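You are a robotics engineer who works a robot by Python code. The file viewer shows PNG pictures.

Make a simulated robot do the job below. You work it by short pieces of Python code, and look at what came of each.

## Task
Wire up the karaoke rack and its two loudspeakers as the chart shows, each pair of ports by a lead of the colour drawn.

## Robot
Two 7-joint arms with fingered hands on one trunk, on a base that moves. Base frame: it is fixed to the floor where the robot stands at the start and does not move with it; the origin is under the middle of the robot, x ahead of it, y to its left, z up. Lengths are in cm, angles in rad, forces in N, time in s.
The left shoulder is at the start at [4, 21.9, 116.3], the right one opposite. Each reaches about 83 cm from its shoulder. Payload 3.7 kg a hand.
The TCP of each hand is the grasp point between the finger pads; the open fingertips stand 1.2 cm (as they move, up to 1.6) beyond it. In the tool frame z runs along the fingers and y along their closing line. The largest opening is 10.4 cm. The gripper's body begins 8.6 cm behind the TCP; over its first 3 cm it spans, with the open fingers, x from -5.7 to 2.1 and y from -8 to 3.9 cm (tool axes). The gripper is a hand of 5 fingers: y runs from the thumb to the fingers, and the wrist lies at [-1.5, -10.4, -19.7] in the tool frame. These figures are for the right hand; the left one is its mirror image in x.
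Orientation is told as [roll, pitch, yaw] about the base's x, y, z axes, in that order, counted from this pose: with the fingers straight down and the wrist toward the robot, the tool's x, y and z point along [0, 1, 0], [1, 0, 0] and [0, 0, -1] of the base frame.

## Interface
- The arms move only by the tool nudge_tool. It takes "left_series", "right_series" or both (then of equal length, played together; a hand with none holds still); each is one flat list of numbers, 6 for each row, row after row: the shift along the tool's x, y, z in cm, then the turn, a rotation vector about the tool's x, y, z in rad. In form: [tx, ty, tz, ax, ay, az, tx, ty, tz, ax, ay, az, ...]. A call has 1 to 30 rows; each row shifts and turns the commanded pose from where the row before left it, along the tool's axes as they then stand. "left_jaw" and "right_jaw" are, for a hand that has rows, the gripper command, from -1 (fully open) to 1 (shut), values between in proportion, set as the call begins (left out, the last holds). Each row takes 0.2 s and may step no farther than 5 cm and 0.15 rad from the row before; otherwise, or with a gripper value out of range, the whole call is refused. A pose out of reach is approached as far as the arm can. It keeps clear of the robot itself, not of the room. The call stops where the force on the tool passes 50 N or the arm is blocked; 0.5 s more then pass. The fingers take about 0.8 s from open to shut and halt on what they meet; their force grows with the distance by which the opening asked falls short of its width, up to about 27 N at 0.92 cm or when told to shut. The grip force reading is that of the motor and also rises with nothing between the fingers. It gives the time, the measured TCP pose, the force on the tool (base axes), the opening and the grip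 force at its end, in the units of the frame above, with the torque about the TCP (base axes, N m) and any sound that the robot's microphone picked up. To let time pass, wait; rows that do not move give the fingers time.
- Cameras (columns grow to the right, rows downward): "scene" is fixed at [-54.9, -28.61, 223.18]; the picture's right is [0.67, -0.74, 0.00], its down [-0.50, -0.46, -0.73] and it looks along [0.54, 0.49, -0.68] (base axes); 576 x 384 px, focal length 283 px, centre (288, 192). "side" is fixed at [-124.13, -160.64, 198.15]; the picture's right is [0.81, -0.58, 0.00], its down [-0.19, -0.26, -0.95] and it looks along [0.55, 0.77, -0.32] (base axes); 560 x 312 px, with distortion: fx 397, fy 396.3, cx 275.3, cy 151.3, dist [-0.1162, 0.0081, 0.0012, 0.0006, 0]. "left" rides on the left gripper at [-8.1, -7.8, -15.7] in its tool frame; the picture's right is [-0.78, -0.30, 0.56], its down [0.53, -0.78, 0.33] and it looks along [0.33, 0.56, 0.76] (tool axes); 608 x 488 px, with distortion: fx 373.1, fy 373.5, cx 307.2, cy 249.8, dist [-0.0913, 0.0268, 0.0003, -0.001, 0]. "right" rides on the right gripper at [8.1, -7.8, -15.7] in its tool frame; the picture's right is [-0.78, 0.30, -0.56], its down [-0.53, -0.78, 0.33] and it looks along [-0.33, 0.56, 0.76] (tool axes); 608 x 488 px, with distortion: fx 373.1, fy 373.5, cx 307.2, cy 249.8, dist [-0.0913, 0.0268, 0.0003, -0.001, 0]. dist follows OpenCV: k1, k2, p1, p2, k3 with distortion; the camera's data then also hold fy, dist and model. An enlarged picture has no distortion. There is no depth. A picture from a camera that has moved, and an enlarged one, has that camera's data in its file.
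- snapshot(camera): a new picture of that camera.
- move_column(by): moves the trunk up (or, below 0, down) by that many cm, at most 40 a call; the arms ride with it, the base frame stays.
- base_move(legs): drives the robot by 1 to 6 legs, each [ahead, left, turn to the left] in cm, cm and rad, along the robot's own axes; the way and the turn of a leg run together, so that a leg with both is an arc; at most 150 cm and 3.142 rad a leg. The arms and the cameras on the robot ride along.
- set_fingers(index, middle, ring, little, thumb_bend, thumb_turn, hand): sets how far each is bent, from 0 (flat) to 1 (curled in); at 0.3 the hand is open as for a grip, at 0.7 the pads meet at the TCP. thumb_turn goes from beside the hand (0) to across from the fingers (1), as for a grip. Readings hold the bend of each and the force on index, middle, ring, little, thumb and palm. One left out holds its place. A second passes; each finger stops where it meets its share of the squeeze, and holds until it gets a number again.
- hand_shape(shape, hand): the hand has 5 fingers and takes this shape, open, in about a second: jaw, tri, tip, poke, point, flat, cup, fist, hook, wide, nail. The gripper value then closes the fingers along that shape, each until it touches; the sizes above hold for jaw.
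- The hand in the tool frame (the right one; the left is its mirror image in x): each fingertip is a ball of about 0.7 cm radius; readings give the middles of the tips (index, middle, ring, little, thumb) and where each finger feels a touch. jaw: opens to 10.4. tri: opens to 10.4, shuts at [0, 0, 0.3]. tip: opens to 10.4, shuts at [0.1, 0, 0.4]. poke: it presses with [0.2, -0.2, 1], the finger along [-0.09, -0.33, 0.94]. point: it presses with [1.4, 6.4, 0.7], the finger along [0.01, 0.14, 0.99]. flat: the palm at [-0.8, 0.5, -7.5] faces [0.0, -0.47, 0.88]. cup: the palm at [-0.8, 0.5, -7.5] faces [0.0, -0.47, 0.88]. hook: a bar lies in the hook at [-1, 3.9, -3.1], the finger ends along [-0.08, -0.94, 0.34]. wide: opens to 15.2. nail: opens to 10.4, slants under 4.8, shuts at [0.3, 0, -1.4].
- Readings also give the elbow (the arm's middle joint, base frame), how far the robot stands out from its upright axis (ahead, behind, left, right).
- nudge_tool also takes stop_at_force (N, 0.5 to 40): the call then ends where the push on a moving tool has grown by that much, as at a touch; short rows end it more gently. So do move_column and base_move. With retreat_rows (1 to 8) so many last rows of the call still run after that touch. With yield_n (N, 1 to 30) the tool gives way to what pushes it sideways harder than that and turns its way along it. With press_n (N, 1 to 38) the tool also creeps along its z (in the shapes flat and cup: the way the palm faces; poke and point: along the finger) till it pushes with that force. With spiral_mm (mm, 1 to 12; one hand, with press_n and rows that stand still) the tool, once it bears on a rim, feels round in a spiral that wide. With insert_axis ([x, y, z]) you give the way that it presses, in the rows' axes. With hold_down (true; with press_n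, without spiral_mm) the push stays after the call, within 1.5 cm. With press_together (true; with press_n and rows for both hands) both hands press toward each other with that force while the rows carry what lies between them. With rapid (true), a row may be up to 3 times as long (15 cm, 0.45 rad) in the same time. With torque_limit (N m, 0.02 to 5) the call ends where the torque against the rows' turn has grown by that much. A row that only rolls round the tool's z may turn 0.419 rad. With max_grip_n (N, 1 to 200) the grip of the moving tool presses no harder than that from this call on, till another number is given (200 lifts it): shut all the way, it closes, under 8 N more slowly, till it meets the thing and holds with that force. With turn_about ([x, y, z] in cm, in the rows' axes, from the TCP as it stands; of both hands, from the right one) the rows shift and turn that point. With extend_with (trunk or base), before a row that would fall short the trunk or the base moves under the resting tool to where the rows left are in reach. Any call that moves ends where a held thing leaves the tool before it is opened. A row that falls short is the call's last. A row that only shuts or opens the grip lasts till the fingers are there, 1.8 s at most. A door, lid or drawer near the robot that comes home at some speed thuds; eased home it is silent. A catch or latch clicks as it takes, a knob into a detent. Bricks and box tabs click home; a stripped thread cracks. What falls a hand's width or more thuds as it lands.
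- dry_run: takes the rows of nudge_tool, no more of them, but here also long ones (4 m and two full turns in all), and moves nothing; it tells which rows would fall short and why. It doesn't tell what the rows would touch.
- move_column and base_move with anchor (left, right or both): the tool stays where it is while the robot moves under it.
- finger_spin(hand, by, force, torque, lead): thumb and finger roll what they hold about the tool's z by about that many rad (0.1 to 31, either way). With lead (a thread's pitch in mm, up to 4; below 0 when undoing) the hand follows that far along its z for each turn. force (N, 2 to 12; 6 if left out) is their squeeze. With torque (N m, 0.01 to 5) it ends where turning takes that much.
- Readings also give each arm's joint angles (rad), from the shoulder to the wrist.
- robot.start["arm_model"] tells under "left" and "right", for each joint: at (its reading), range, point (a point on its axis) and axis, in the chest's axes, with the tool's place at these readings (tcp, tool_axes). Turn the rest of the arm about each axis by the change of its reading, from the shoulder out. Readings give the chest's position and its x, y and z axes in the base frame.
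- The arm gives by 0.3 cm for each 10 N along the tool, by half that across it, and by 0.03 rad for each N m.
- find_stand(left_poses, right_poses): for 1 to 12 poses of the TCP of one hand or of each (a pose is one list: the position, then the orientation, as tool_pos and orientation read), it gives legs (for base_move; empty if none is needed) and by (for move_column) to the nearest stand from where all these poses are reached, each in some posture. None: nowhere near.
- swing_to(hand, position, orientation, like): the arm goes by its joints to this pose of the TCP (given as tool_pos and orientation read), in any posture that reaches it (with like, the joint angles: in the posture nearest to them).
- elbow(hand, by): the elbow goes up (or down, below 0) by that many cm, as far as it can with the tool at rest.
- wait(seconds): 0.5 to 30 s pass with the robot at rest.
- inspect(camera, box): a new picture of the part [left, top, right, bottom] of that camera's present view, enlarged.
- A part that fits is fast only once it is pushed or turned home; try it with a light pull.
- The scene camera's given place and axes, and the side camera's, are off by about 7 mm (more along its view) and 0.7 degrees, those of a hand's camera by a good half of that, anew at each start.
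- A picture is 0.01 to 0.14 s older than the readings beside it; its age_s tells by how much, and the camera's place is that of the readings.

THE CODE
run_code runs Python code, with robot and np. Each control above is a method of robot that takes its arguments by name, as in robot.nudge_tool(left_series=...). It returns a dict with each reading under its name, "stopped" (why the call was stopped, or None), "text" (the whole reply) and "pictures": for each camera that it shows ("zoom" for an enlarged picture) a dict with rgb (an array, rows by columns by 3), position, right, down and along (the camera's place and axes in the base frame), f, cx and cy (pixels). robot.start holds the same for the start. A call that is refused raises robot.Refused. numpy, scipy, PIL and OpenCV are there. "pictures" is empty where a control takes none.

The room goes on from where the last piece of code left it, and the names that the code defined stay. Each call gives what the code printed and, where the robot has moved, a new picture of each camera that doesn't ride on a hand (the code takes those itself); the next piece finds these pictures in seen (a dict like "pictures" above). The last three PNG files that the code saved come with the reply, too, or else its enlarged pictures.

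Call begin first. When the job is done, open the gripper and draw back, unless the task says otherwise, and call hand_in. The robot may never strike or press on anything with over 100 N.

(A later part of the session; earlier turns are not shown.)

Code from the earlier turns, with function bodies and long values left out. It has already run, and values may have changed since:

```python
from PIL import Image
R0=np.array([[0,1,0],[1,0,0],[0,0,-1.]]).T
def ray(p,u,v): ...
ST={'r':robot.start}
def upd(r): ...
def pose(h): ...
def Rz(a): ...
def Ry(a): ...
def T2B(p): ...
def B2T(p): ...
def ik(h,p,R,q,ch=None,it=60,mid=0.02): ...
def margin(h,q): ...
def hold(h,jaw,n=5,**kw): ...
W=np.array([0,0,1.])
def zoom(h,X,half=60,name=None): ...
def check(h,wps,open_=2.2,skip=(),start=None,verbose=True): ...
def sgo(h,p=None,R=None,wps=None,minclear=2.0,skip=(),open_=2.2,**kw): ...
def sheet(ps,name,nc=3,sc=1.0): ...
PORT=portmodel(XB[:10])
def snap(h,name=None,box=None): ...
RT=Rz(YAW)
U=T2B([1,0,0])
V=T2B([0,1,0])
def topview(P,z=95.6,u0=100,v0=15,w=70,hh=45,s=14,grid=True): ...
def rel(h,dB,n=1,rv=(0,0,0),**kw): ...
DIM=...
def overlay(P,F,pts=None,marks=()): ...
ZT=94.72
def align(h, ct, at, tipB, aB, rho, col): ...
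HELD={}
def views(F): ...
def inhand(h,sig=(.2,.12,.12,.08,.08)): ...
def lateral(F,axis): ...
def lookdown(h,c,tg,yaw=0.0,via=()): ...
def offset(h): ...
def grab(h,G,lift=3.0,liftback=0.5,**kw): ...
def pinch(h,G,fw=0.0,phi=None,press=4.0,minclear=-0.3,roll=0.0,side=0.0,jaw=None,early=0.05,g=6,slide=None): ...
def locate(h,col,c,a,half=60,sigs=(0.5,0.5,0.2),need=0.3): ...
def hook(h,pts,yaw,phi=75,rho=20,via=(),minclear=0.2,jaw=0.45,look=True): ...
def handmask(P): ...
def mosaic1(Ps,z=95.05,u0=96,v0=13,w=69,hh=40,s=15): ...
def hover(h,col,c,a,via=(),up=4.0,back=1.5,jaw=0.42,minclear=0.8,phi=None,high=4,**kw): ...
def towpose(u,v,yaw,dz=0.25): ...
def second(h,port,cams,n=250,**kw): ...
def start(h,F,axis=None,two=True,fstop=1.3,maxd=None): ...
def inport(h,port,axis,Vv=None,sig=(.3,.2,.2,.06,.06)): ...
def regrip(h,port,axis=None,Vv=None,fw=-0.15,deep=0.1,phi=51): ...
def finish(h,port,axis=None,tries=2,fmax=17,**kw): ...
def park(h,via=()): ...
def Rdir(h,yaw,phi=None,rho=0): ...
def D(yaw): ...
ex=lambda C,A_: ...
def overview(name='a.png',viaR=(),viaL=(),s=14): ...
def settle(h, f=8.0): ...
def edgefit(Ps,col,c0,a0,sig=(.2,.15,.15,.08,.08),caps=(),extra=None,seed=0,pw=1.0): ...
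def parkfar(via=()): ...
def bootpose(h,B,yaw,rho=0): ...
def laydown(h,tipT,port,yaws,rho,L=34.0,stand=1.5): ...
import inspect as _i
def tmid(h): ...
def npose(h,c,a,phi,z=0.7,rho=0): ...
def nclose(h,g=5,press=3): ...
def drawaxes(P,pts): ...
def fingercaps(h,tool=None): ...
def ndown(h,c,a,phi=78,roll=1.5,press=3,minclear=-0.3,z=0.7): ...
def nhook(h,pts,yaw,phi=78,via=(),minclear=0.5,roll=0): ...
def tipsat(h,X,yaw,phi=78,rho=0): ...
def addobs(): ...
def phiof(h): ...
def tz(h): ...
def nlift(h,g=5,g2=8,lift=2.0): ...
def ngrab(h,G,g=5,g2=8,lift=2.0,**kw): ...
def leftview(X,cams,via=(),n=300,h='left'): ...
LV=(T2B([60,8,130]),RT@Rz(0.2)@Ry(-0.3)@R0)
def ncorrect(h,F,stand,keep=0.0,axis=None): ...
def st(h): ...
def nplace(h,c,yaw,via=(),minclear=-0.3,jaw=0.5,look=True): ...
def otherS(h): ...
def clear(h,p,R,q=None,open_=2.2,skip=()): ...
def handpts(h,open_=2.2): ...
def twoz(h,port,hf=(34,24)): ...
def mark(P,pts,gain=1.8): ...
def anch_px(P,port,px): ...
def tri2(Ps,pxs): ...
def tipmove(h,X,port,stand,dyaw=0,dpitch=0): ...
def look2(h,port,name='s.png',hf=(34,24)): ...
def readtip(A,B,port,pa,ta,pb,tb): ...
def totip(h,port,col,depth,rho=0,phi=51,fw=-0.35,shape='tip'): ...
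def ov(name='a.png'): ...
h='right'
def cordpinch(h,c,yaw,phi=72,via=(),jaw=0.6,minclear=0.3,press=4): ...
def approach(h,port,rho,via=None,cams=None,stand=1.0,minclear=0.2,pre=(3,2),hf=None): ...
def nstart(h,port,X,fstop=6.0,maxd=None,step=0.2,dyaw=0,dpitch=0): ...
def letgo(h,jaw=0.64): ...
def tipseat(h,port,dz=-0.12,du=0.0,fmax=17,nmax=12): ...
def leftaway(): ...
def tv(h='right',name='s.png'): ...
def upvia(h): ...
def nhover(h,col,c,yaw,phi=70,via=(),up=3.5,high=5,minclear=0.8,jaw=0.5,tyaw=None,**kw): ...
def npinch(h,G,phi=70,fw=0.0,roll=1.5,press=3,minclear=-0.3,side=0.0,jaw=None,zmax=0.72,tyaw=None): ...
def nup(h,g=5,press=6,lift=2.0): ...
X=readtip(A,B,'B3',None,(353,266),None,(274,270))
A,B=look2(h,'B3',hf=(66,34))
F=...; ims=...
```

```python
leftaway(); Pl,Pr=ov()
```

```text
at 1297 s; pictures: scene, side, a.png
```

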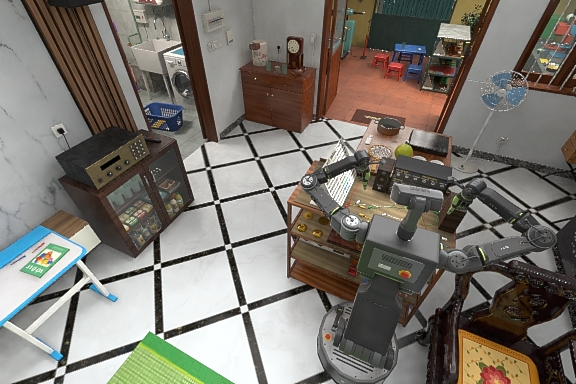

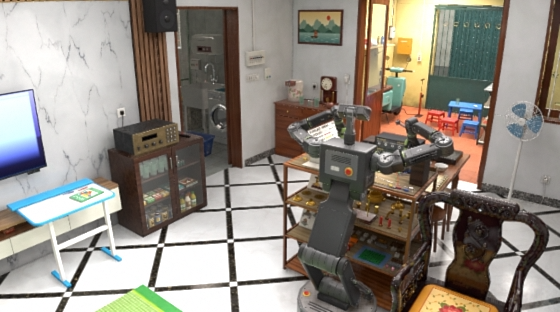

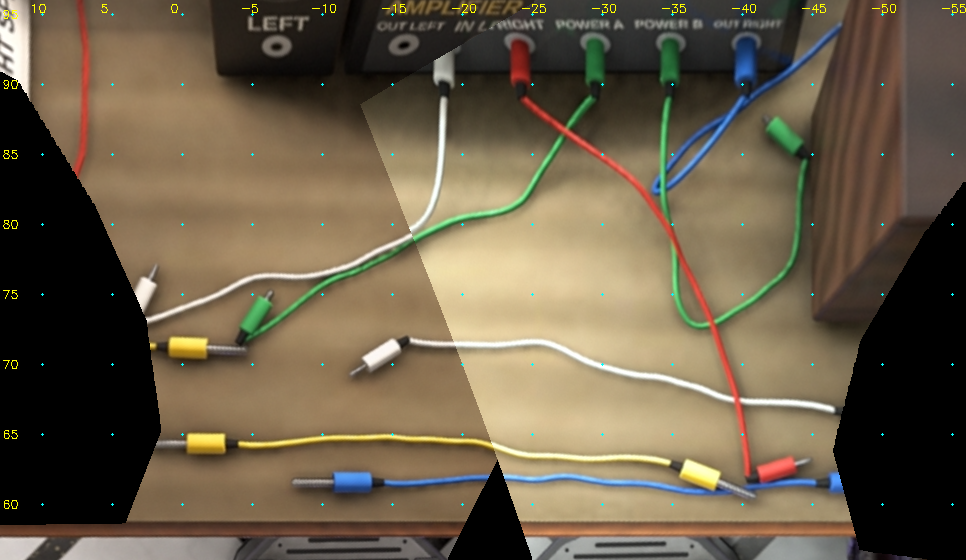

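```python
def trial(h,port,phi,rho,col='red',q0=None):
    s=1 if h=='right' else -1; at=np.array([s*np.sin(np.radians(phi)),0,np.cos(np.radians(phi))]); ct=np.array([0.3*s,-0.25,-1.4])+at*0.3
    p1,R1=align(h,ct,at,PORT[port]+U*DIM[col]['pl'],U,np.radians(rho),col)
    q,e,a=ik(h,p1,R1,np.array(ST['r'][h+'_joint angles']) if q0 is None else q0,it=60,mid=0.05)
    sh=ST['r'][h+'_shape']; ST['r'][h+'_shape']='nail'; c=clear(h,p1,R1,q,1.3,('tips','other')); ST['r'][h+'_shape']=sh
    return c,round(margin(h,q),2),round(e+a*20,2),q
for port in ('M6','M5','M4','M3','T6','T4'):
    for hh,rhos in (('right',(-20,-10,0,15)),('left',(0,-15,-30,-45))):
        print(port,hh,[(rho,)+trial(hh,port,70,rho)[:3] for rho in rhos])
```

```text
M6 right [(-20, (-0.2, 'rack', 'hand', 49), 0.21, np.float64(0.0)), (-10, (-0.2, 'spkR', 'hand', 5), 0.29, np.float64(0.0)), (0, (-0.7, 'spkR', 'hand', 5), 0.36, np.float64(0.0)), (15, (-1.2, 'spkR', 'hand', 7), 0.48, np.float64(0.0))]
M6 left [(0, (-1.5, 'spkR', 'hand', 14), 0.02, np.float64(35.79)), (-15, (-0.1, 'spkR', 'hand', 14), 0.02, np.float64(15.86)), (-30, (0.9, 'rack', 'hand', 2), 0.03, np.float64(11.55)), (-45, (0.9, 'rack', 'hand', 2), 0.02, np.float64(8.62))]
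M5 right [(-20, (-0.2, 'rack', 'hand', 49), 0.18, np.float64(0.0)), (-10, (0.9, 'rack', 'hand', 2), 0.26, np.float64(0.0)), (0, (0.9, 'rack', 'hand', 2), 0.34, np.float64(0.0)), (15, (0.9, 'rack', 'hand', 2), 0.46, np.float64(0.0))]
M5 left [(0, (0.9, 'rack', 'hand', 2), 0.02, np.float64(29.19)), (-15, (0.9, 'rack', 'hand', 2), 0.03, np.float64(12.59)), (-30, (0.9, 'rack', 'hand', 2), 0.02, np.float64(7.94)), (-45, (0.9, 'rack', 'hand', 2), 0.08, np.float64(0.0))]
M4 right [(-20, (-0.2, 'rack', 'hand', 49), 0.08, np.float64(0.0)), (-10, (0.9, 'rack', 'hand', 2), 0.2, np.float64(0.0)), (0, (0.9, 'rack', 'hand', 2), 0.31, np.float64(0.0)), (15, (0.9, 'rack', 'hand', 2), 0.44, np.float64(0.0))]
M4 left [(0, (0.9, 'rack', 'hand', 2), 0.02, np.float64(22.58)), (-15, (0.9, 'rack', 'hand', 2), 0.02, np.float64(8.1)), (-30, (0.9, 'rack', 'hand', 2), 0.07, np.float64(0.0)), (-45, (0.9, 'rack', 'hand', 2), 0.31, np.float64(0.0))]
M3 right [(-20, (-0.2, 'rack', 'hand', 49), 0.02, np.float64(14.41)), (-10, (0.9, 'rack', 'hand', 2), 0.02, np.float64(7.81)), (0, (0.9, 'rack', 'hand', 2), 0.11, np.float64(0.0)), (15, (0.9, 'rack', 'hand', 2), 0.32, np.float64(0.0))]
M3 left [(0, (0.9, 'rack', 'hand', 2), 0.02, np.float64(14.45)), (-15, (0.9, 'rack', 'hand', 2), 0.07, np.float64(0.0)), (-30, (0.9, 'rack', 'hand', 2), 0.31, np.float64(0.0)), (-45, (0.9, 'rack', 'hand', 2), 0.48, np.float64(0.0))]
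T6 right [(-20, (0.9, 'rack', 'hand', 2), 0.18, np.float64(0.0)), (-10, (0.9, 'rack', 'hand', 2), 0.24, np.float64(0.0)), (0, (0.9, 'rack', 'hand', 2), 0.31, np.float64(0.0)), (15, (-0.0, 'spkR', 'hand', 4), 0.41, np.float64(0.0))]
T6 left [(0, (0.9, 'rack', 'hand', 2), 0.06, np.float64(26.54)), (-15, (0.9, 'rack', 'hand', 2), 0.08, np.float64(21.91)), (-30, (0.9, 'rack', 'hand', 2), 0.06, np.float64(14.4)), (-45, (0.9, 'rack', 'hand', 2), 0.02, np.float64(4.41))]
T4 right [(-20, (0.9, 'rack', 'hand', 2), 0.09, np.float64(0.0)), (-10, (0.9, 'rack', 'hand', 2), 0.17, np.float64(0.0)), (0, (0.9, 'rack', 'hand', 2), 0.25, np.float64(0.0)), (15, (0.9, 'rack', 'hand', 2), 0.37, np.float64(0.0))]
T4 left [(0, (0.9, 'rack', 'hand', 2), 0.03, np.float64(11.46)), (-15, (0.9, 'rack', 'hand', 2), 0.02, np.float64(4.68)), (-30, (0.9, 'rack', 'hand', 2), 0.02, np.float64(3.75)), (-45, (0.9, 'rack', 'hand', 2), 0.28, np.float64(0.0))]
at 1297 s; pictures: none, as the robot has not moved
```

```python
Z1=zoom('right',T2B([62,-41,95]),75); Z2=zoom('left',T2B([62,-12,95]),75); Z3=zoom('side',T2B([62,-42,95]),25)
sheet([Z1,Z2,Z3],'s.png',nc=2)
for port,col in (('B1','blue'),('SL','blue')):
    for hh,rhos in (('right',(0,10,25,35)),('left',(10,0,-15,-30))):
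        print(port,hh,[(rho,)+trial(hh,port,57,rho,col)[:3] for rho in rhos])
```

```text
B1 right [(0, (0.4, 'pB2', 'hand', 4), 0.02, np.float64(22.46)), (10, (-0.3, 'pB2', 'hand', 4), 0.02, np.float64(13.58)), (25, (-1.0, 'pB2', 'hand', 5), 0.12, np.float64(0.0)), (35, (-1.0, 'pB2', 'hand', 5), 0.25, np.float64(0.0))]
B1 left [(10, (-0.1, 'pB2', 'hand', 11), 0.26, np.float64(0.0)), (0, (0.4, 'pB2', 'hand', 11), 0.36, np.float64(0.0)), (-15, (1.0, 'rack', 'hand', 2), 0.51, np.float64(0.0)), (-30, (1.0, 'rack', 'hand', 2), 0.65, np.float64(0.0))]
SL right [(0, (1.1, 'spkL', 'hand', 2), 0.02, np.float64(35.62)), (10, (1.1, 'spkL', 'hand', 2), 0.02, np.float64(32.35)), (25, (1.1, 'spkL', 'hand', 2), 0.02, np.float64(25.63)), (35, (1.1, 'spkL', 'hand', 2), 0.02, np.float64(17.26))]
SL left [(10, (1.1, 'spkL', 'hand', 2), 0.4, np.float64(0.0)), (0, (1.1, 'spkL', 'hand', 2), 0.49, np.float64(0.0)), (-15, (1.1, 'spkL', 'hand', 2), 0.62, np.float64(0.0)), (-30, (1.1, 'spkL', 'hand', 2), 0.76, np.float64(0.0))]
at 1297 s; pictures: s.png
```

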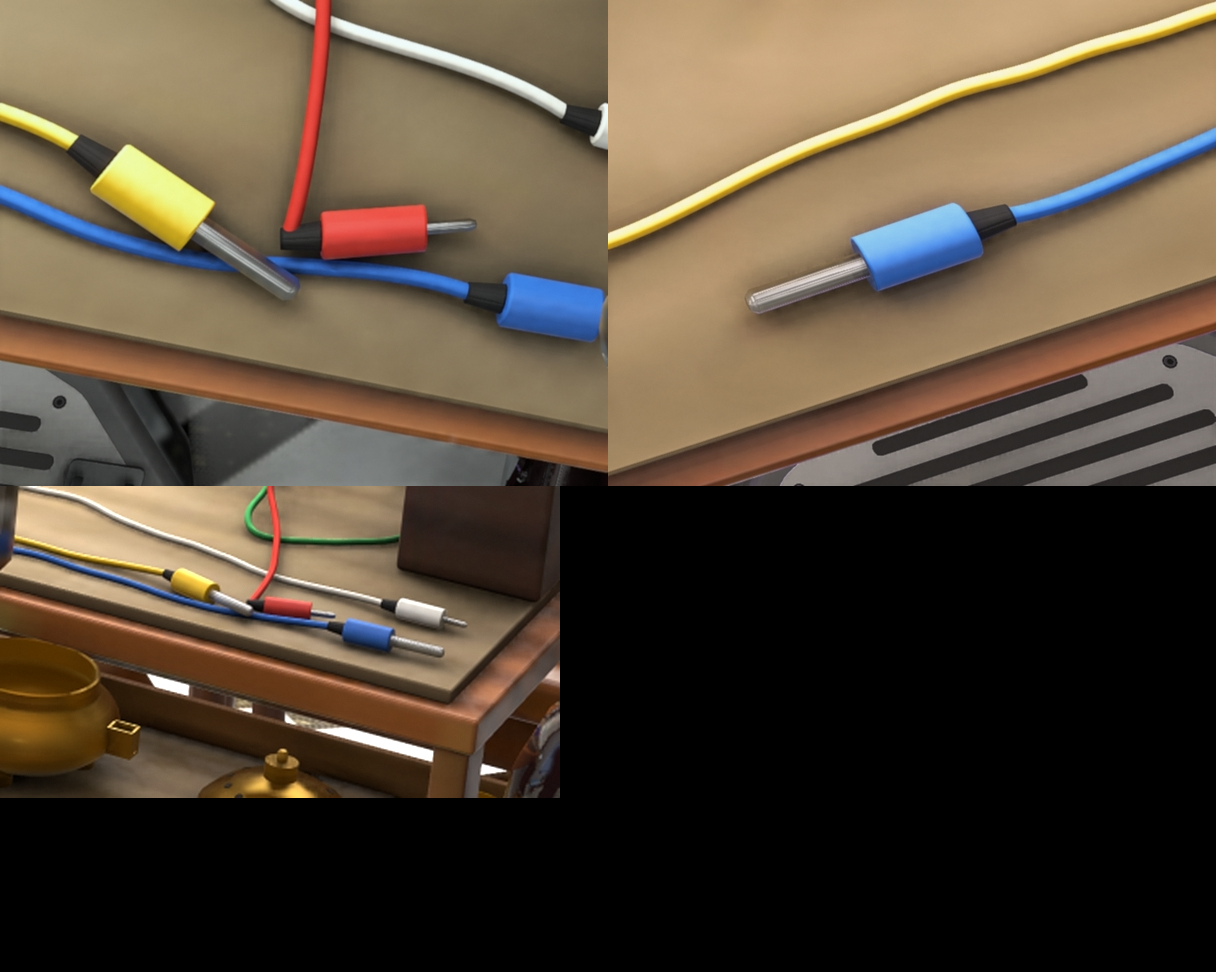

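```python
QR=np.array([1.57,0.3,-1.9,1.7,-2.2,1.2,-1.0]); 
def yawrange(h,c,phi,q0):
    s=1 if h=='right' else -1; ok=[]; sh=ST['r'][h+'_shape']; ST['r'][h+'_shape']='nail'
    for seq in (range(60,200,10),range(50,-70,-10)):
        q=q0.copy()
        for y in seq:
            R=Rdir(h,s*y,np.radians(phi)); p=T2B([c[0],c[1],ZT+0.55])-R@np.array([0.25*s,0,-1.42])
            q,e,a=ik(h,p,R,q,it=30,mid=0.05)
            if e+a*20<0.2 and margin(h,q)>0.08 and clear(h,p,R,q,2,('tips','table','other'))[0]>0.5: ok.append(s*y)
    ST['r'][h+'_shape']=sh
    return (min(ok),max(ok),len(ok)) if ok else None
QL=trial('left','B1',57,-30)[3]; QL=ik('left',*[(T2B([66,-15,96])),Rdir('left',-60,np.radians(65))],QL,it=80,mid=0.05)[0]; print(QL)
for c in ((62,5),(62,-10),(62,-25),(62,-35),(62,-47),(74,-5),(74,-25)):
    print(c,'R57',yawrange('right',c,57,QR),'R72',yawrange('right',c,72,QR),'L57',yawrange('left',c,57,QL),'L72',yawrange('left',c,72,QL))
```

```text
[ 1.57  0.62 -1.94  2.33 -2.59  1.49 -0.61]
(62, 5) R57 (90, 150, 7) R72 (110, 150, 5) L57 (0, 60, 7) L72 (-110, 60, 13)
(62, -10) R57 (50, 150, 9) R72 (50, 160, 12) L57 (-120, 60, 15) L72 (-130, 60, 17)
(62, -25) R57 (-60, 130, 14) R72 (-60, 150, 22) L57 (-140, 0, 13) L72 (-150, 60, 22)
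(62, -35) R57 (-60, 30, 10) R72 (-60, 130, 16) L57 (-150, -50, 11) L72 (-150, -50, 11)
(62, -47) R57 (-60, 0, 7) R72 (-50, 100, 10) L57 (-150, -80, 8) L72 (-150, -90, 7)
(74, -5) R57 (50, 130, 9) R72 (60, 140, 9) L57 (-100, 60, 17) L72 (-120, 60, 19)
(74, -25) R57 (-30, 110, 12) R72 (-40, 130, 18) L57 (-130, 10, 15) L72 (-130, 10, 15)
at 1297 s; pictures: none, as the robot has not moved
```

```python
RP=(T2B([66,-66,132]),RT@Rz(-0.6)@Ry(-0.5)@R0)
print(check('right',[RP])['clear']); sgo('right',*RP,quiet=True)
h='left'; upd(robot.hand_shape(shape='nail',hand=h)); r=hold(h,0.47,n=4,max_grip_n=200); st(h)
via=[(T2B([63,-18,116]),Rdir(h,-80,np.radians(70))),(T2B([62,-38,108]),Rdir(h,-92,np.radians(70)))]
check(h,via)
G=nhover(h,'blue',(61.5,-47.7),-92,phi=69,via=via,jaw=0.47)
sheet([overlay(G['Z'],G),snap(h)],'s.png',nc=2)
```

```text
check right clear (7.0, 'spkR', 'tip', 0) margin 0.18 err 0.00 q [ 2.26  1.39 -1.43  2.15 -2.15  1.81 -2.1 ]
(7.0, 'spkR', 'tip', 0)
   0.1 0.0 [-0.13, 2.03, -1.42] [-0.24, -2.24, -1.47] F [-0.1  0.1 -0. ] gf 0.2 w 2.83 [0.71, 0.93, 0.95, 0.96, 0.5, 1.0]
check left clear (8.6, 'spkR', 'hand', 5) margin 0.19 err 0.00 q [ 1.94  0.03 -1.74  1.97 -2.03  1.24 -0.97]
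blue c [ 61.42 -47.43  95.38] yaw -88.0 pitch 0.6 r 0.700 L 2.600 [(0.42, 117)]
at 1308 s; pictures: scene, side, s.png
```

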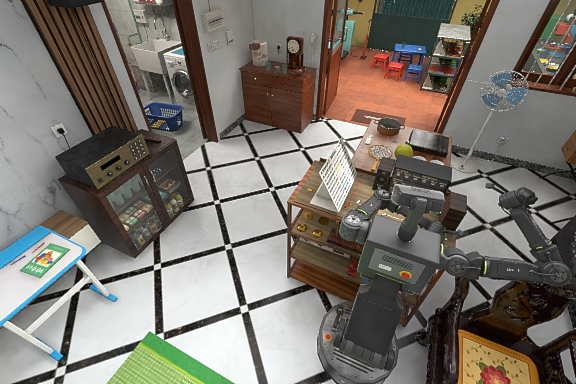

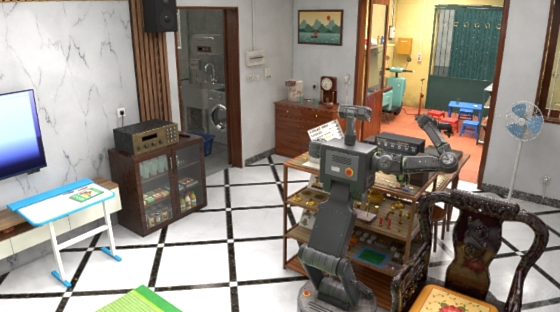

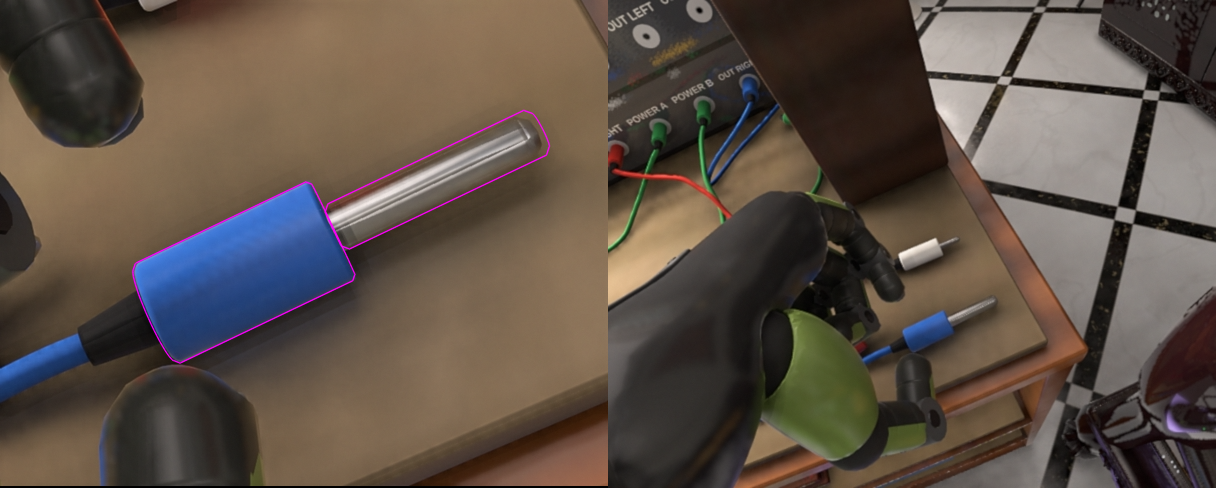

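```python
a,G2=npinch(h,G,phi=71,fw=-0.25,roll=1.0)
F=nup(h,g=6,press=5)
r=hold(h,1,n=3,max_grip_n=14); upd(robot.wait(seconds=0.5)); F2=inhand(h,sig=(.15,.1,.1,.05,.05)); print(phiof(h),offset(h)); st(h)
sheet([ST['Zd'],overlay(F['Z'],F),overlay(F2['Z'],F2),snap(h)],'s.png',nc=2)
```

```text
tips z-ZT [0.51 0.53] F [-1.6 -0.   4.8] [0.0, 0.0, 0.6, 0.1, 3.9, 0.0] [None, None, [3.17, 1.42, -2.97], None, [0.28, -2.41, -0.81]]
  closed  [7.0, 0.1, 0.1, 0.0, 8.3, 0.0] 0.9 [0.55 0.52]
  held 3.3 3.5 ct [-0.43 -0.16 -1.49] at [-0.94 -0.07  0.32] [(0.27, 103)] tips [-0.27, 1.12, -1.48] [-0.25, -1.4, -1.48]
  phi 71.3 [-0.07  0.16]
   3.3 3.5 [-0.27, 1.12, -1.48] [-0.25, -1.4, -1.48] F [ 0.3 -0.   0.1] gf 2.5 w 0.94 [0.74, 0.97, 0.99, 1.0, 0.5, 1.0]
  held 6.2 6.4 ct [-0.44 -0.16 -1.46] at [-0.95 -0.08  0.31] [(0.27, 98)] tips [-0.27, 0.92, -1.38] [-0.25, -1.4, -1.48]
71.92528178446794 (-0.08890875309136456, 0.15534943843079393)
   6.2 6.4 [-0.27, 0.92, -1.38] [-0.25, -1.4, -1.48] F [ 0.   0.3 -0. ] gf 6.4 w 0.77 [0.74, 1.0, 1.0, 1.0, 0.5, 1.0]
at 1320 s; pictures: scene, side, s.png
```

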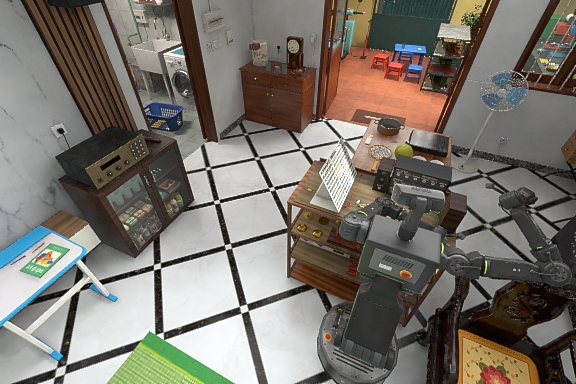

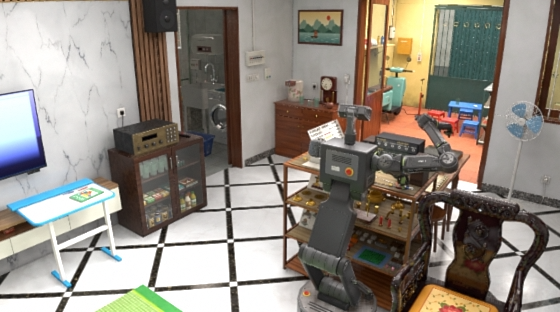

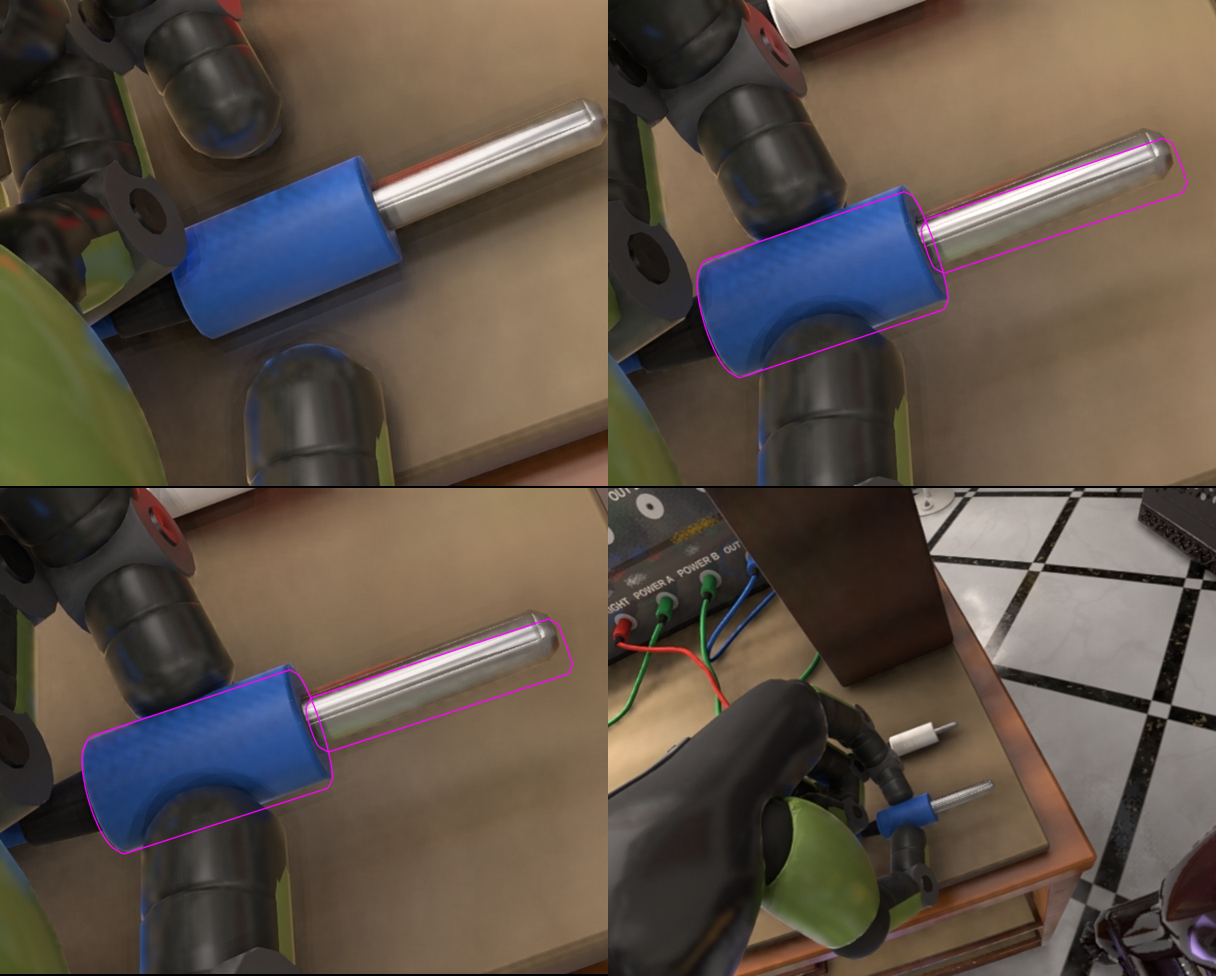

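```python
col,ct,at=HELD[h]; at=np.array([-0.95,-0.03,0.31]); HELD[h]=(col,ct,at/np.linalg.norm(at))
r=hold(h,1,n=3,max_grip_n=22); upd(robot.wait(seconds=0.5)); st(h)
r=rel(h,-U*2.5+W*1.5,5); r=rel(h,-U*0.7+W*4+V*1.0,5); upd(robot.wait(seconds=0.8)); st(h)
sheet([zoom('side',T2B([62,-36,97]),35),zoom('right',T2B([62,-36,97]),120),snap('right')],'s.png',nc=2)
```

```text
9.0 9.0 [-0.43, 1.01, -1.33] [-0.15, -1.31, -1.53] F [ 0.5  0.1 -0.2] gf 9.5 w 0.78 [0.75, 1.0, 1.0, 1.0, 0.5, 1.0]
   8.8 8.8 [-0.43, 1.01, -1.33] [-0.32, -1.33, -1.55] F [-0.1  0.  -0.3] gf 9.5 w 0.75 [0.75, 1.0, 1.0, 1.0, 0.5, 1.0]
at 1325 s; pictures: scene, side, s.png
```

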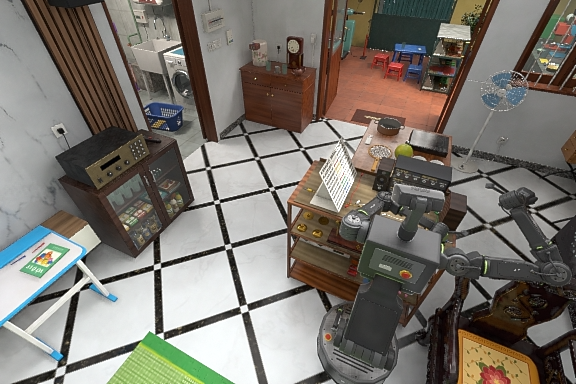

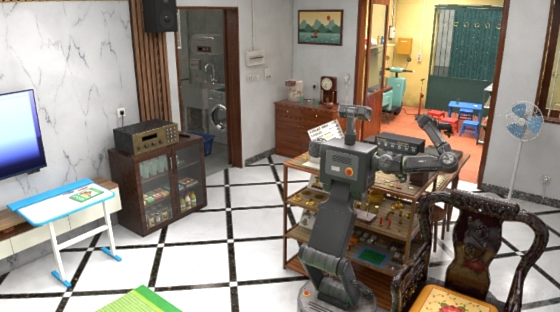

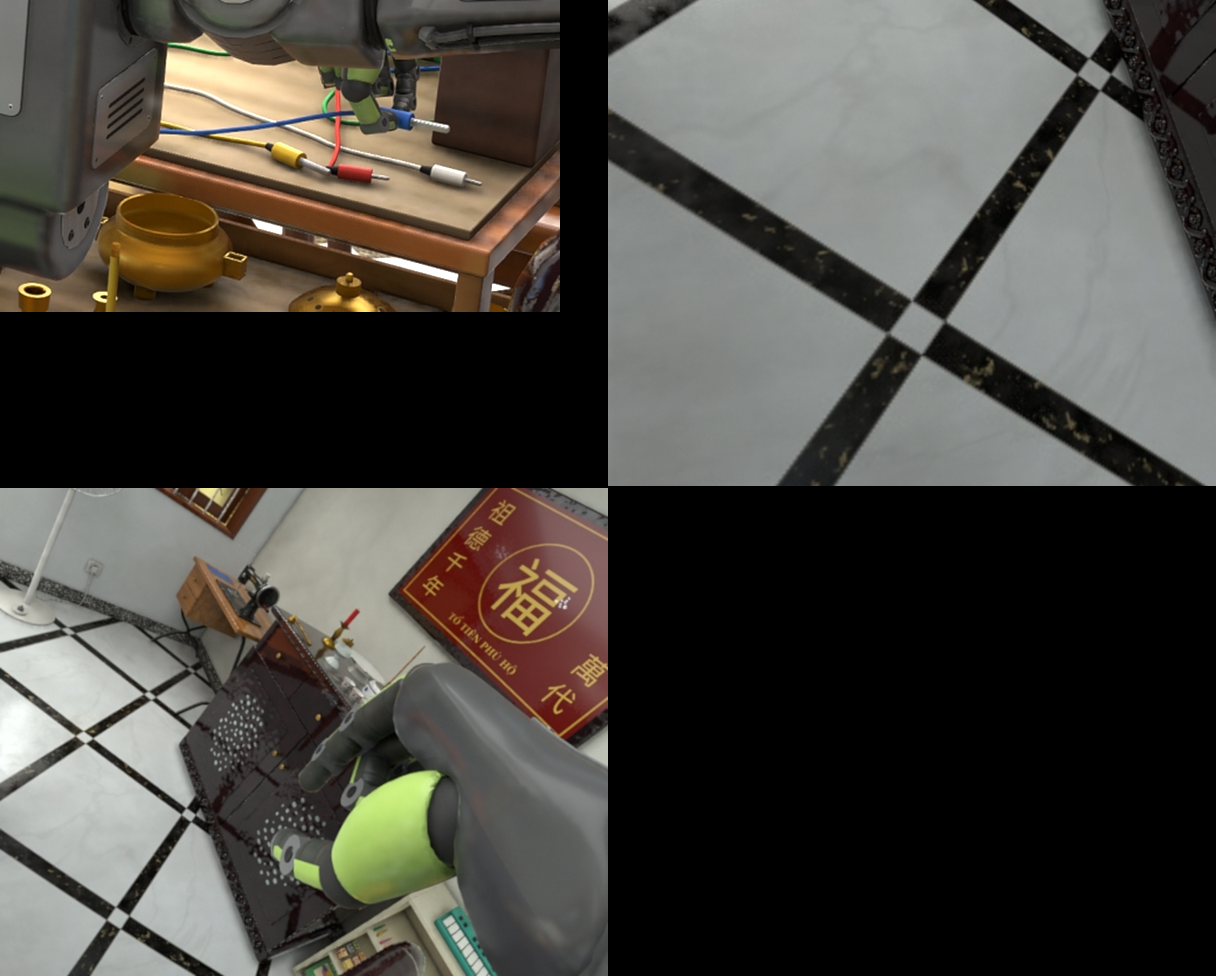

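```python
wps=[bootpose(h,[60.5,-41,110],-90),bootpose(h,[61.5,-34,119],-85),bootpose(h,[62,-24,126],-75),bootpose(h,[63,-17,132],-65),bootpose(h,[66,-12,135],-55)]
check(h,wps); sgo(h,wps=wps,step=2.0,astep=0.07,quiet=True); upd(robot.wait(seconds=1)); st(h)
wps=[bootpose(h,[72,-4,136],-40)]; check(h,wps); sgo(h,wps=wps,step=1.2,astep=0.05,quiet=True); upd(robot.wait(seconds=1))
P=lookdown('right',[62,-42,130.],[72,-48,95],-0.2)
sheet([P,topview(P,z=95.1,u0=88,v0=-14,w=38,hh=30,s=16),snap('left'),zoom('scene',T2B([68,-6,105]),50)],'s.png',nc=2)
```

```text
check left clear (6.9, 'spkR', 'hand', 5) margin 0.17 err 0.00 q [ 2.48  0.53 -1.66  1.79 -1.43  1.69 -1.22]
   10.0 9.9 [-0.45, 0.93, -1.29] [-0.32, -1.27, -1.5] F [ 0.1  0.  -0.4] gf 9.4 w 0.68 [0.75, 1.0, 1.0, 1.0, 0.5, 1.0]
check left clear (24.4, 'chart', 'arm', 56) margin 0.26 err 0.00 q [ 2.47  0.56 -1.79  1.58 -1.53  1.74 -1.28]
at 1339 s; pictures: scene, side, s.png
```

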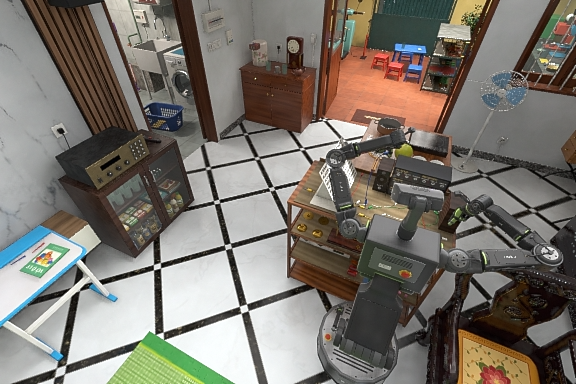

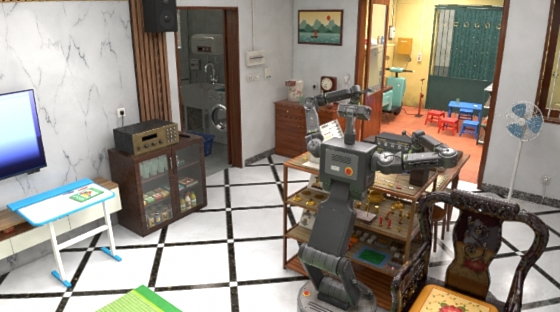

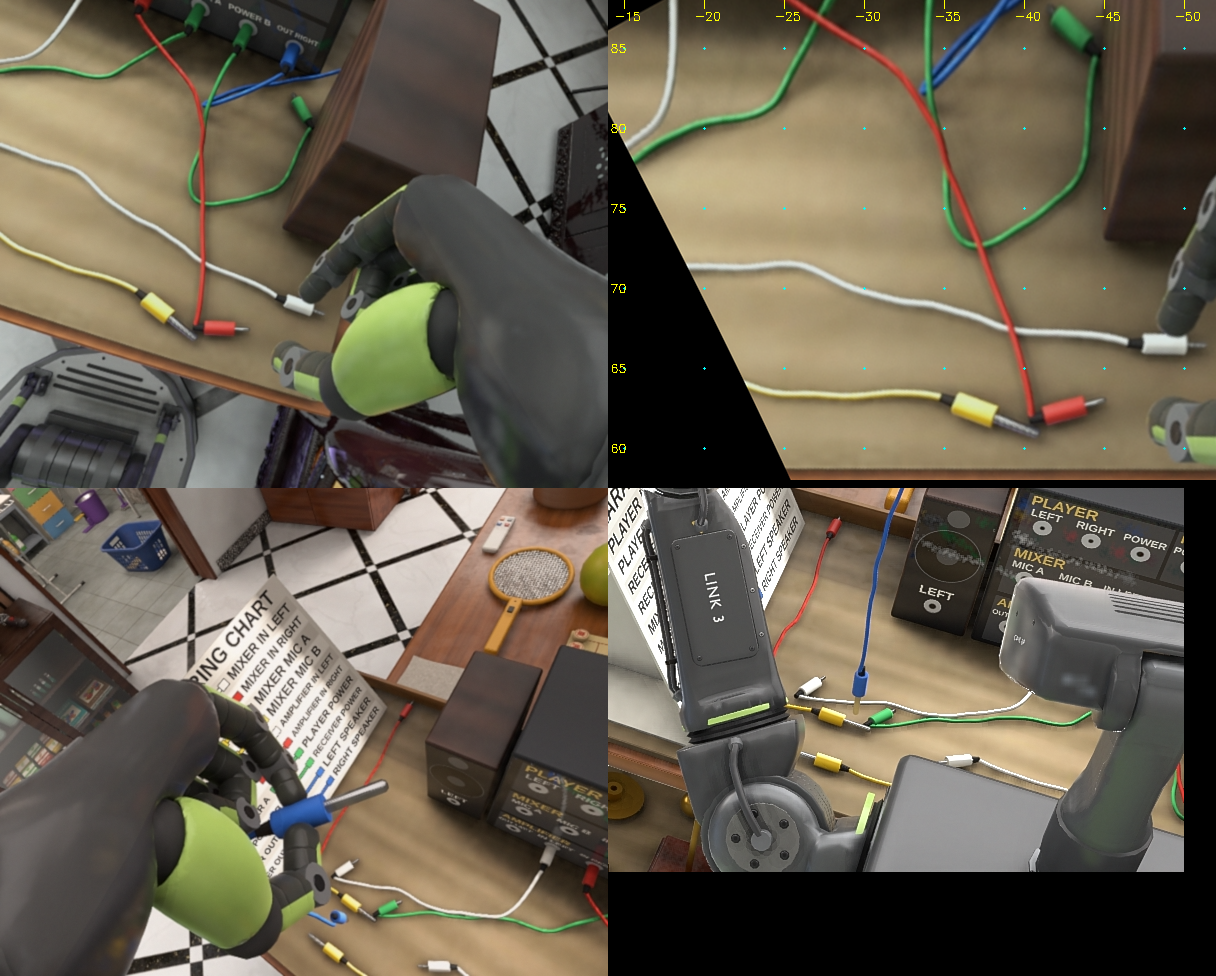

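```python
def refit(h,phis=(60,75,90,105,120)):
    col,ct,at=HELD[h]; p,R=pose(h); s=1 if h=='right' else -1; Z=zoom(h,p+R@(ct+at*DIM[col]['pl']*0.3),70 if DIM[col]['pl']<2 else 90); out=[]
    for ph in phis:
        a0=np.array([s*np.sin(np.radians(ph)),0,np.cos(np.radians(ph))]); F=edgefit([Z],col,p+R@(tmid(h)+a0*0.2),R@a0,sig=(.25,.1,.15,.07,.1),caps=fingercaps(h,(p,R))); out.append(F)
        a=R.T@F['a']; print('   ',ph,'->',round(np.degrees(np.arctan2(abs(a[0]),a[2])),1),R.T@(F['c']-p),a,F['inl'])
    F=max(out,key=lambda F:F['inl'][0][0]); F['Z']=Z; HELD[h]=(col,R.T@(F['c']-p),R.T@F['a']); return F
F=refit('left'); Image.fromarray(overlay(F['Z'],F)).save('b.png')
upd(robot.hand_shape(shape='nail',hand='right'))
P=nhook('right',[(65.3,-29.5),(61.9,-29.5)],15,phi=72,via=[(T2B([64,-34,110]),Rdir('right',30,np.radians(72)))])
P=lookdown('right',[62,-42,130.],[72,-48,95],-0.2,via=upvia('right'))
sheet([overlay(F['Z'],F),topview(P,z=95.1,u0=88,v0=-14,w=38,hh=30,s=16)],'s.png',nc=2)
```

```text
60 -> 78.3 [-0.49 -0.09 -1.28] [-0.98  0.01  0.2 ] [(0.42, 95)]
    75 -> 79.0 [-0.49 -0.1  -1.29] [-0.98  0.01  0.19] [(0.42, 95)]
    90 -> 80.6 [-0.47 -0.09 -1.27] [-0.99 -0.    0.16] [(0.42, 95)]
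    105 -> 78.5 [-0.49 -0.1  -1.3 ] [-0.98  0.01  0.2 ] [(0.42, 95)]
    120 -> 80.8 [-0.47 -0.09 -1.27] [-0.99 -0.01  0.16] [(0.42, 97)]
check right clear (3.9, 'spkR', 'hand', 5) margin 0.14 err 0.00 q [ 1.98  0.05 -2.1   2.11 -1.63  1.63  0.25]
  hook dz -0.17 [0.0, 0.1, 0.1, 0.1, 0.0, 0.0]
at 1369 s; pictures: scene, side, b.png, s.png
```

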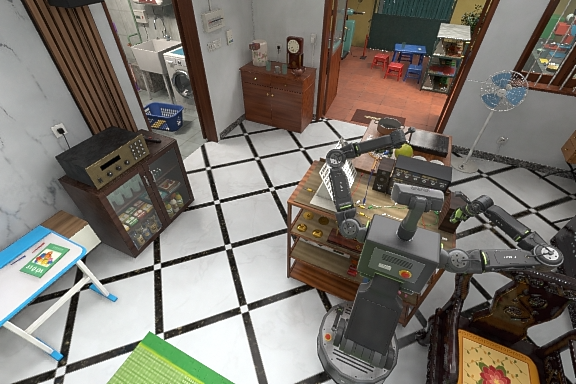

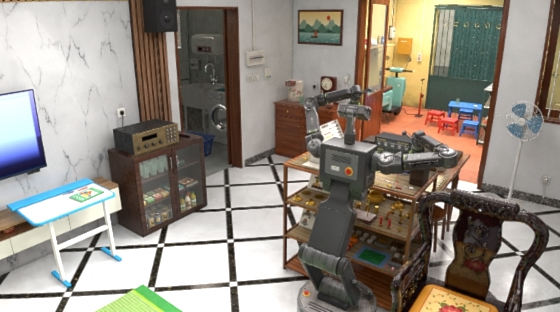

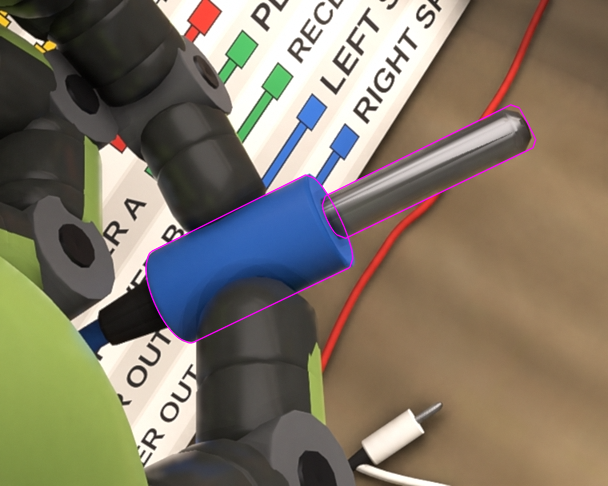

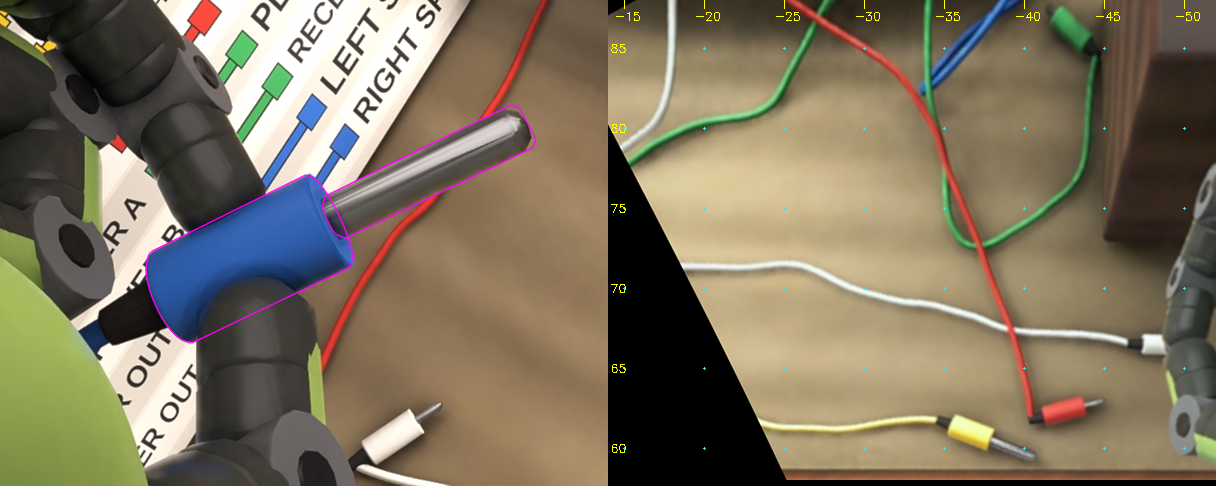

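```python
h='left'; sgo('right',*RP,quiet=True)
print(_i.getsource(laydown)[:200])
for rho in (-15,-25,-35):
    wps=laydown(h,(62.8,-33.3),'SL',(-70,-10),rho,L=36.5,stand=1.2)
    col,ct,at=HELD[h]; p1,R1=wps[-1]
    c=check(h,[bootpose(h,[62.8,-32,136],-70)]+wps,skip=('tips',),open_=1.4)
    for d in (1.3,3.0): print('   depth',d,clear(h,p1+U*(1.2+d),R1,c['end'][2],1.4,('tips',)))
```

```text
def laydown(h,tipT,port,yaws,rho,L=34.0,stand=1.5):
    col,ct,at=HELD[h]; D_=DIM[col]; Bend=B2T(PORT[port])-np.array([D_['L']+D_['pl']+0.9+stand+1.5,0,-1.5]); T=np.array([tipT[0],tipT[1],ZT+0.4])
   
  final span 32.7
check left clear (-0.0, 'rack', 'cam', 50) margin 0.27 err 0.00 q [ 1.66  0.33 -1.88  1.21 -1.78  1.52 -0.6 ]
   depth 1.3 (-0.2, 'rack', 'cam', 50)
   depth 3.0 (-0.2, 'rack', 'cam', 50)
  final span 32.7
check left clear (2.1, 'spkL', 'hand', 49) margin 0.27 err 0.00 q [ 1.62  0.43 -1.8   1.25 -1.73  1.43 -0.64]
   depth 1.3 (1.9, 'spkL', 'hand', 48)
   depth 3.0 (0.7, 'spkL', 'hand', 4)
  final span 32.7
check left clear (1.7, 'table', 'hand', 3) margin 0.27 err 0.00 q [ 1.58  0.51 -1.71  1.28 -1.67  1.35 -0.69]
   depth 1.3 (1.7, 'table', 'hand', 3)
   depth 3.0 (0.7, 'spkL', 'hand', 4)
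at 1371 s; pictures: scene, side
```

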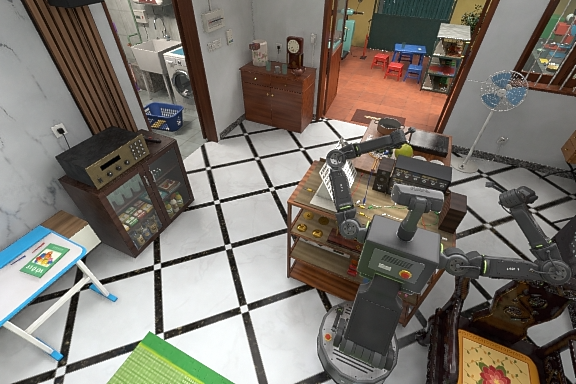

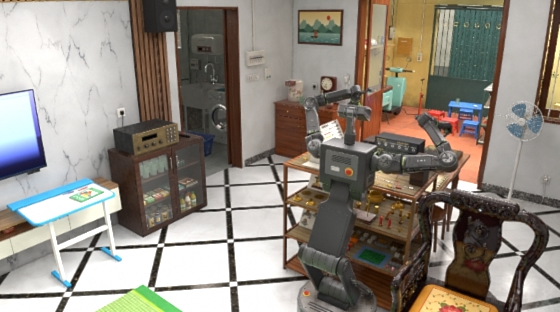

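```python
def arc(h,tipT,Bend,yaws,rho,L,n=8,th0=0.05):
    T=np.array([tipT[0],tipT[1],ZT+0.4]); Bend=np.array(Bend,float); dh=Bend[:2]-T[:2]; dist=np.linalg.norm(dh); dh/=dist; th1=np.arctan2(Bend[2]-T[2],dist); L1=np.hypot(dist,Bend[2]-T[2]); wps=[]
    for t in np.linspace(0,1,n):
        th=(np.pi/2-th0)*(1-t)+th1*t; Lk=L*(1-t)+L1*t
        wps.append(bootpose(h,np.r_[T[:2]+dh*Lk*np.cos(th),T[2]+Lk*np.sin(th)],yaws[0]*(1-t)+yaws[1]*t,rho*t))
    print('  span',round(L1,1)); return wps
sgo(h,wps=[bootpose(h,[63.3,-33.0,136],-70)],step=1.2,astep=0.05,quiet=True); upd(robot.wait(seconds=2.5))
Z=zoom('side',T2B([63,-33,99]),30); P=snap(h); sheet([Z,P],'s.png',nc=2)
```

```text
at 1380 s; pictures: scene, side, s.png
```

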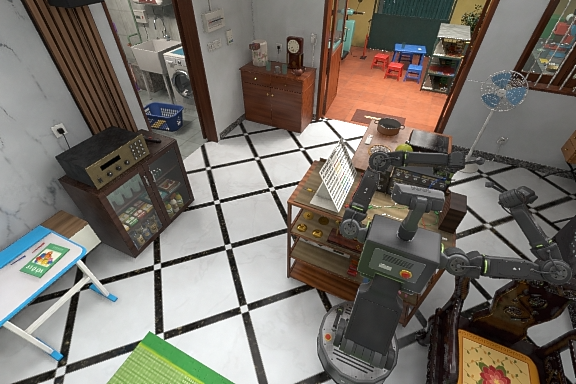

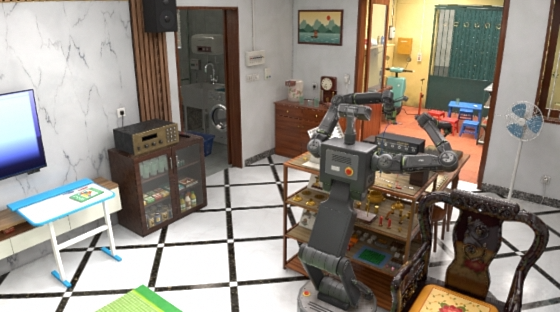

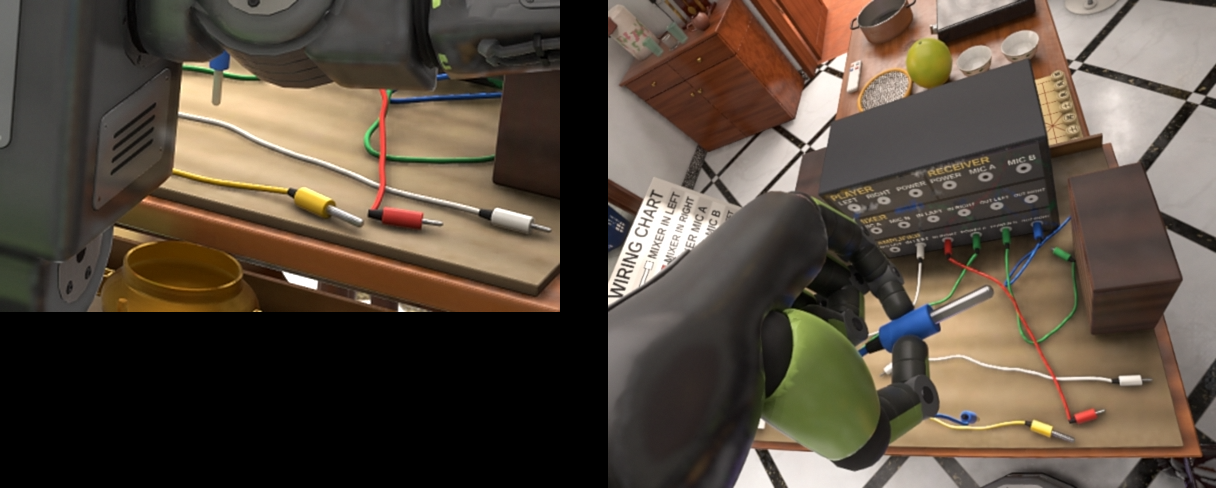

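```python
o,d=ray(Z,217,105); o2,d2=ray(P,360,417)
X,res=tri2([Z,P],[(217,85),(360,417)]); print(B2T(X),res)
Xt=B2T(X); drop=136-(Xt[2]-1.1); off=Xt[:2]-np.array([63.3,-33.0]); print(drop,off)
```

```text
[ 62.04 -28.76 103.47] [0.237, 0.237]
33.63044674999229 [-1.26  4.24]
at 1380 s; pictures: none, as the robot has not moved
```

```python
def arc(h,tipT,Bend,yaws,rho,L,n=9,off=(0,0)):
    T=np.array([tipT[0],tipT[1],ZT+0.4]); Bend=np.array(Bend,float); dh=Bend[:2]-T[:2]; dist=np.linalg.norm(dh); dh/=dist; th1=np.arctan2(Bend[2]-T[2],dist); L1=np.hypot(dist,Bend[2]-T[2]); wps=[]
    for t in np.linspace(0,1,n):
        th=np.pi/2*(1-t)+th1*t; Lk=L*(1-t)+L1*t
        wps.append(bootpose(h,np.r_[T[:2]+dh*Lk*np.cos(th)-np.array(off)*(1-t)**2,T[2]+Lk*np.sin(th)],yaws[0]*(1-t)+yaws[1]*t,rho*t))
    print('  span',round(L1,1)); return wps
wps=[bootpose(h,[64.1,-37.5,133],-70)]+arc(h,(62.8,-33.3),(82.0,-4.5,100.5),(-70,0),-28,33.2,off=off)
col,ct,at=HELD[h]; wps.append(align(h,ct,at,PORT['SL']-U*1.2,U,np.radians(-28),col))
check(h,wps,skip=('tips',)); sgo(h,wps=wps,minclear=1.0,skip=('tips',),step=1.3,astep=0.06,quiet=True); upd(robot.wait(seconds=0.5)); st(h)
P=lookdown('right',[62,-42,130.],[72,-48,95],-0.2)
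F=refit(h,(75,85))
sheet([overlay(F['Z'],F),topview(P,z=95.1,u0=88,v0=-14,w=38,hh=30,s=16)],'s.png',nc=2)
```

```text
span 35.0
check left clear (-0.5, 'other arm', '', 0) margin 0.21 err 0.00 q [ 1.61  0.46 -1.78  1.26 -1.72  1.4  -0.66]
Traceback (most recent call last):
  File "code212", line 10, in <module>
    check(h,wps,skip=('tips',)); sgo(h,wps=wps,minclear=1.0,skip=('tips',),step=1.3,astep=0.06,quiet=True); upd(robot.wait(seconds=0.5)); st(h)
                                 ~~~^^^^^^^^^^^^^^^^^^^^^^^^^^^^^^^^^^^^^^^^^^^^^^^^^^^^^^^^^^^^^^^^^^^^^^
  File "code32", line 50, in sgo
    if c['clear'][0]<minclear or c['err']>0.5: raise RuntimeError('unsafe path %s %s margin %.2f err %.2f q %s'%(h,c['clear'],c['margin'],c['err'],c['end'][2]))
                                               ^^^^^^^^^^^^^^^^^^^^^^^^^^^^^^^^^^^^^^^^^^^^^^^^^^^^^^^^^^^^^^^^^^^^^^^^^^^^^^^^^^^^^^^^^^^^^^^^^^^^^^^^^^^^^^^^^
RuntimeError: unsafe path left (-0.5, 'other arm', '', 0) margin 0.21 err 0.00 q [ 1.61  0.46 -1.78  1.26 -1.72  1.4  -0.66]
at 1380 s; pictures: none, as the robot has not moved
```

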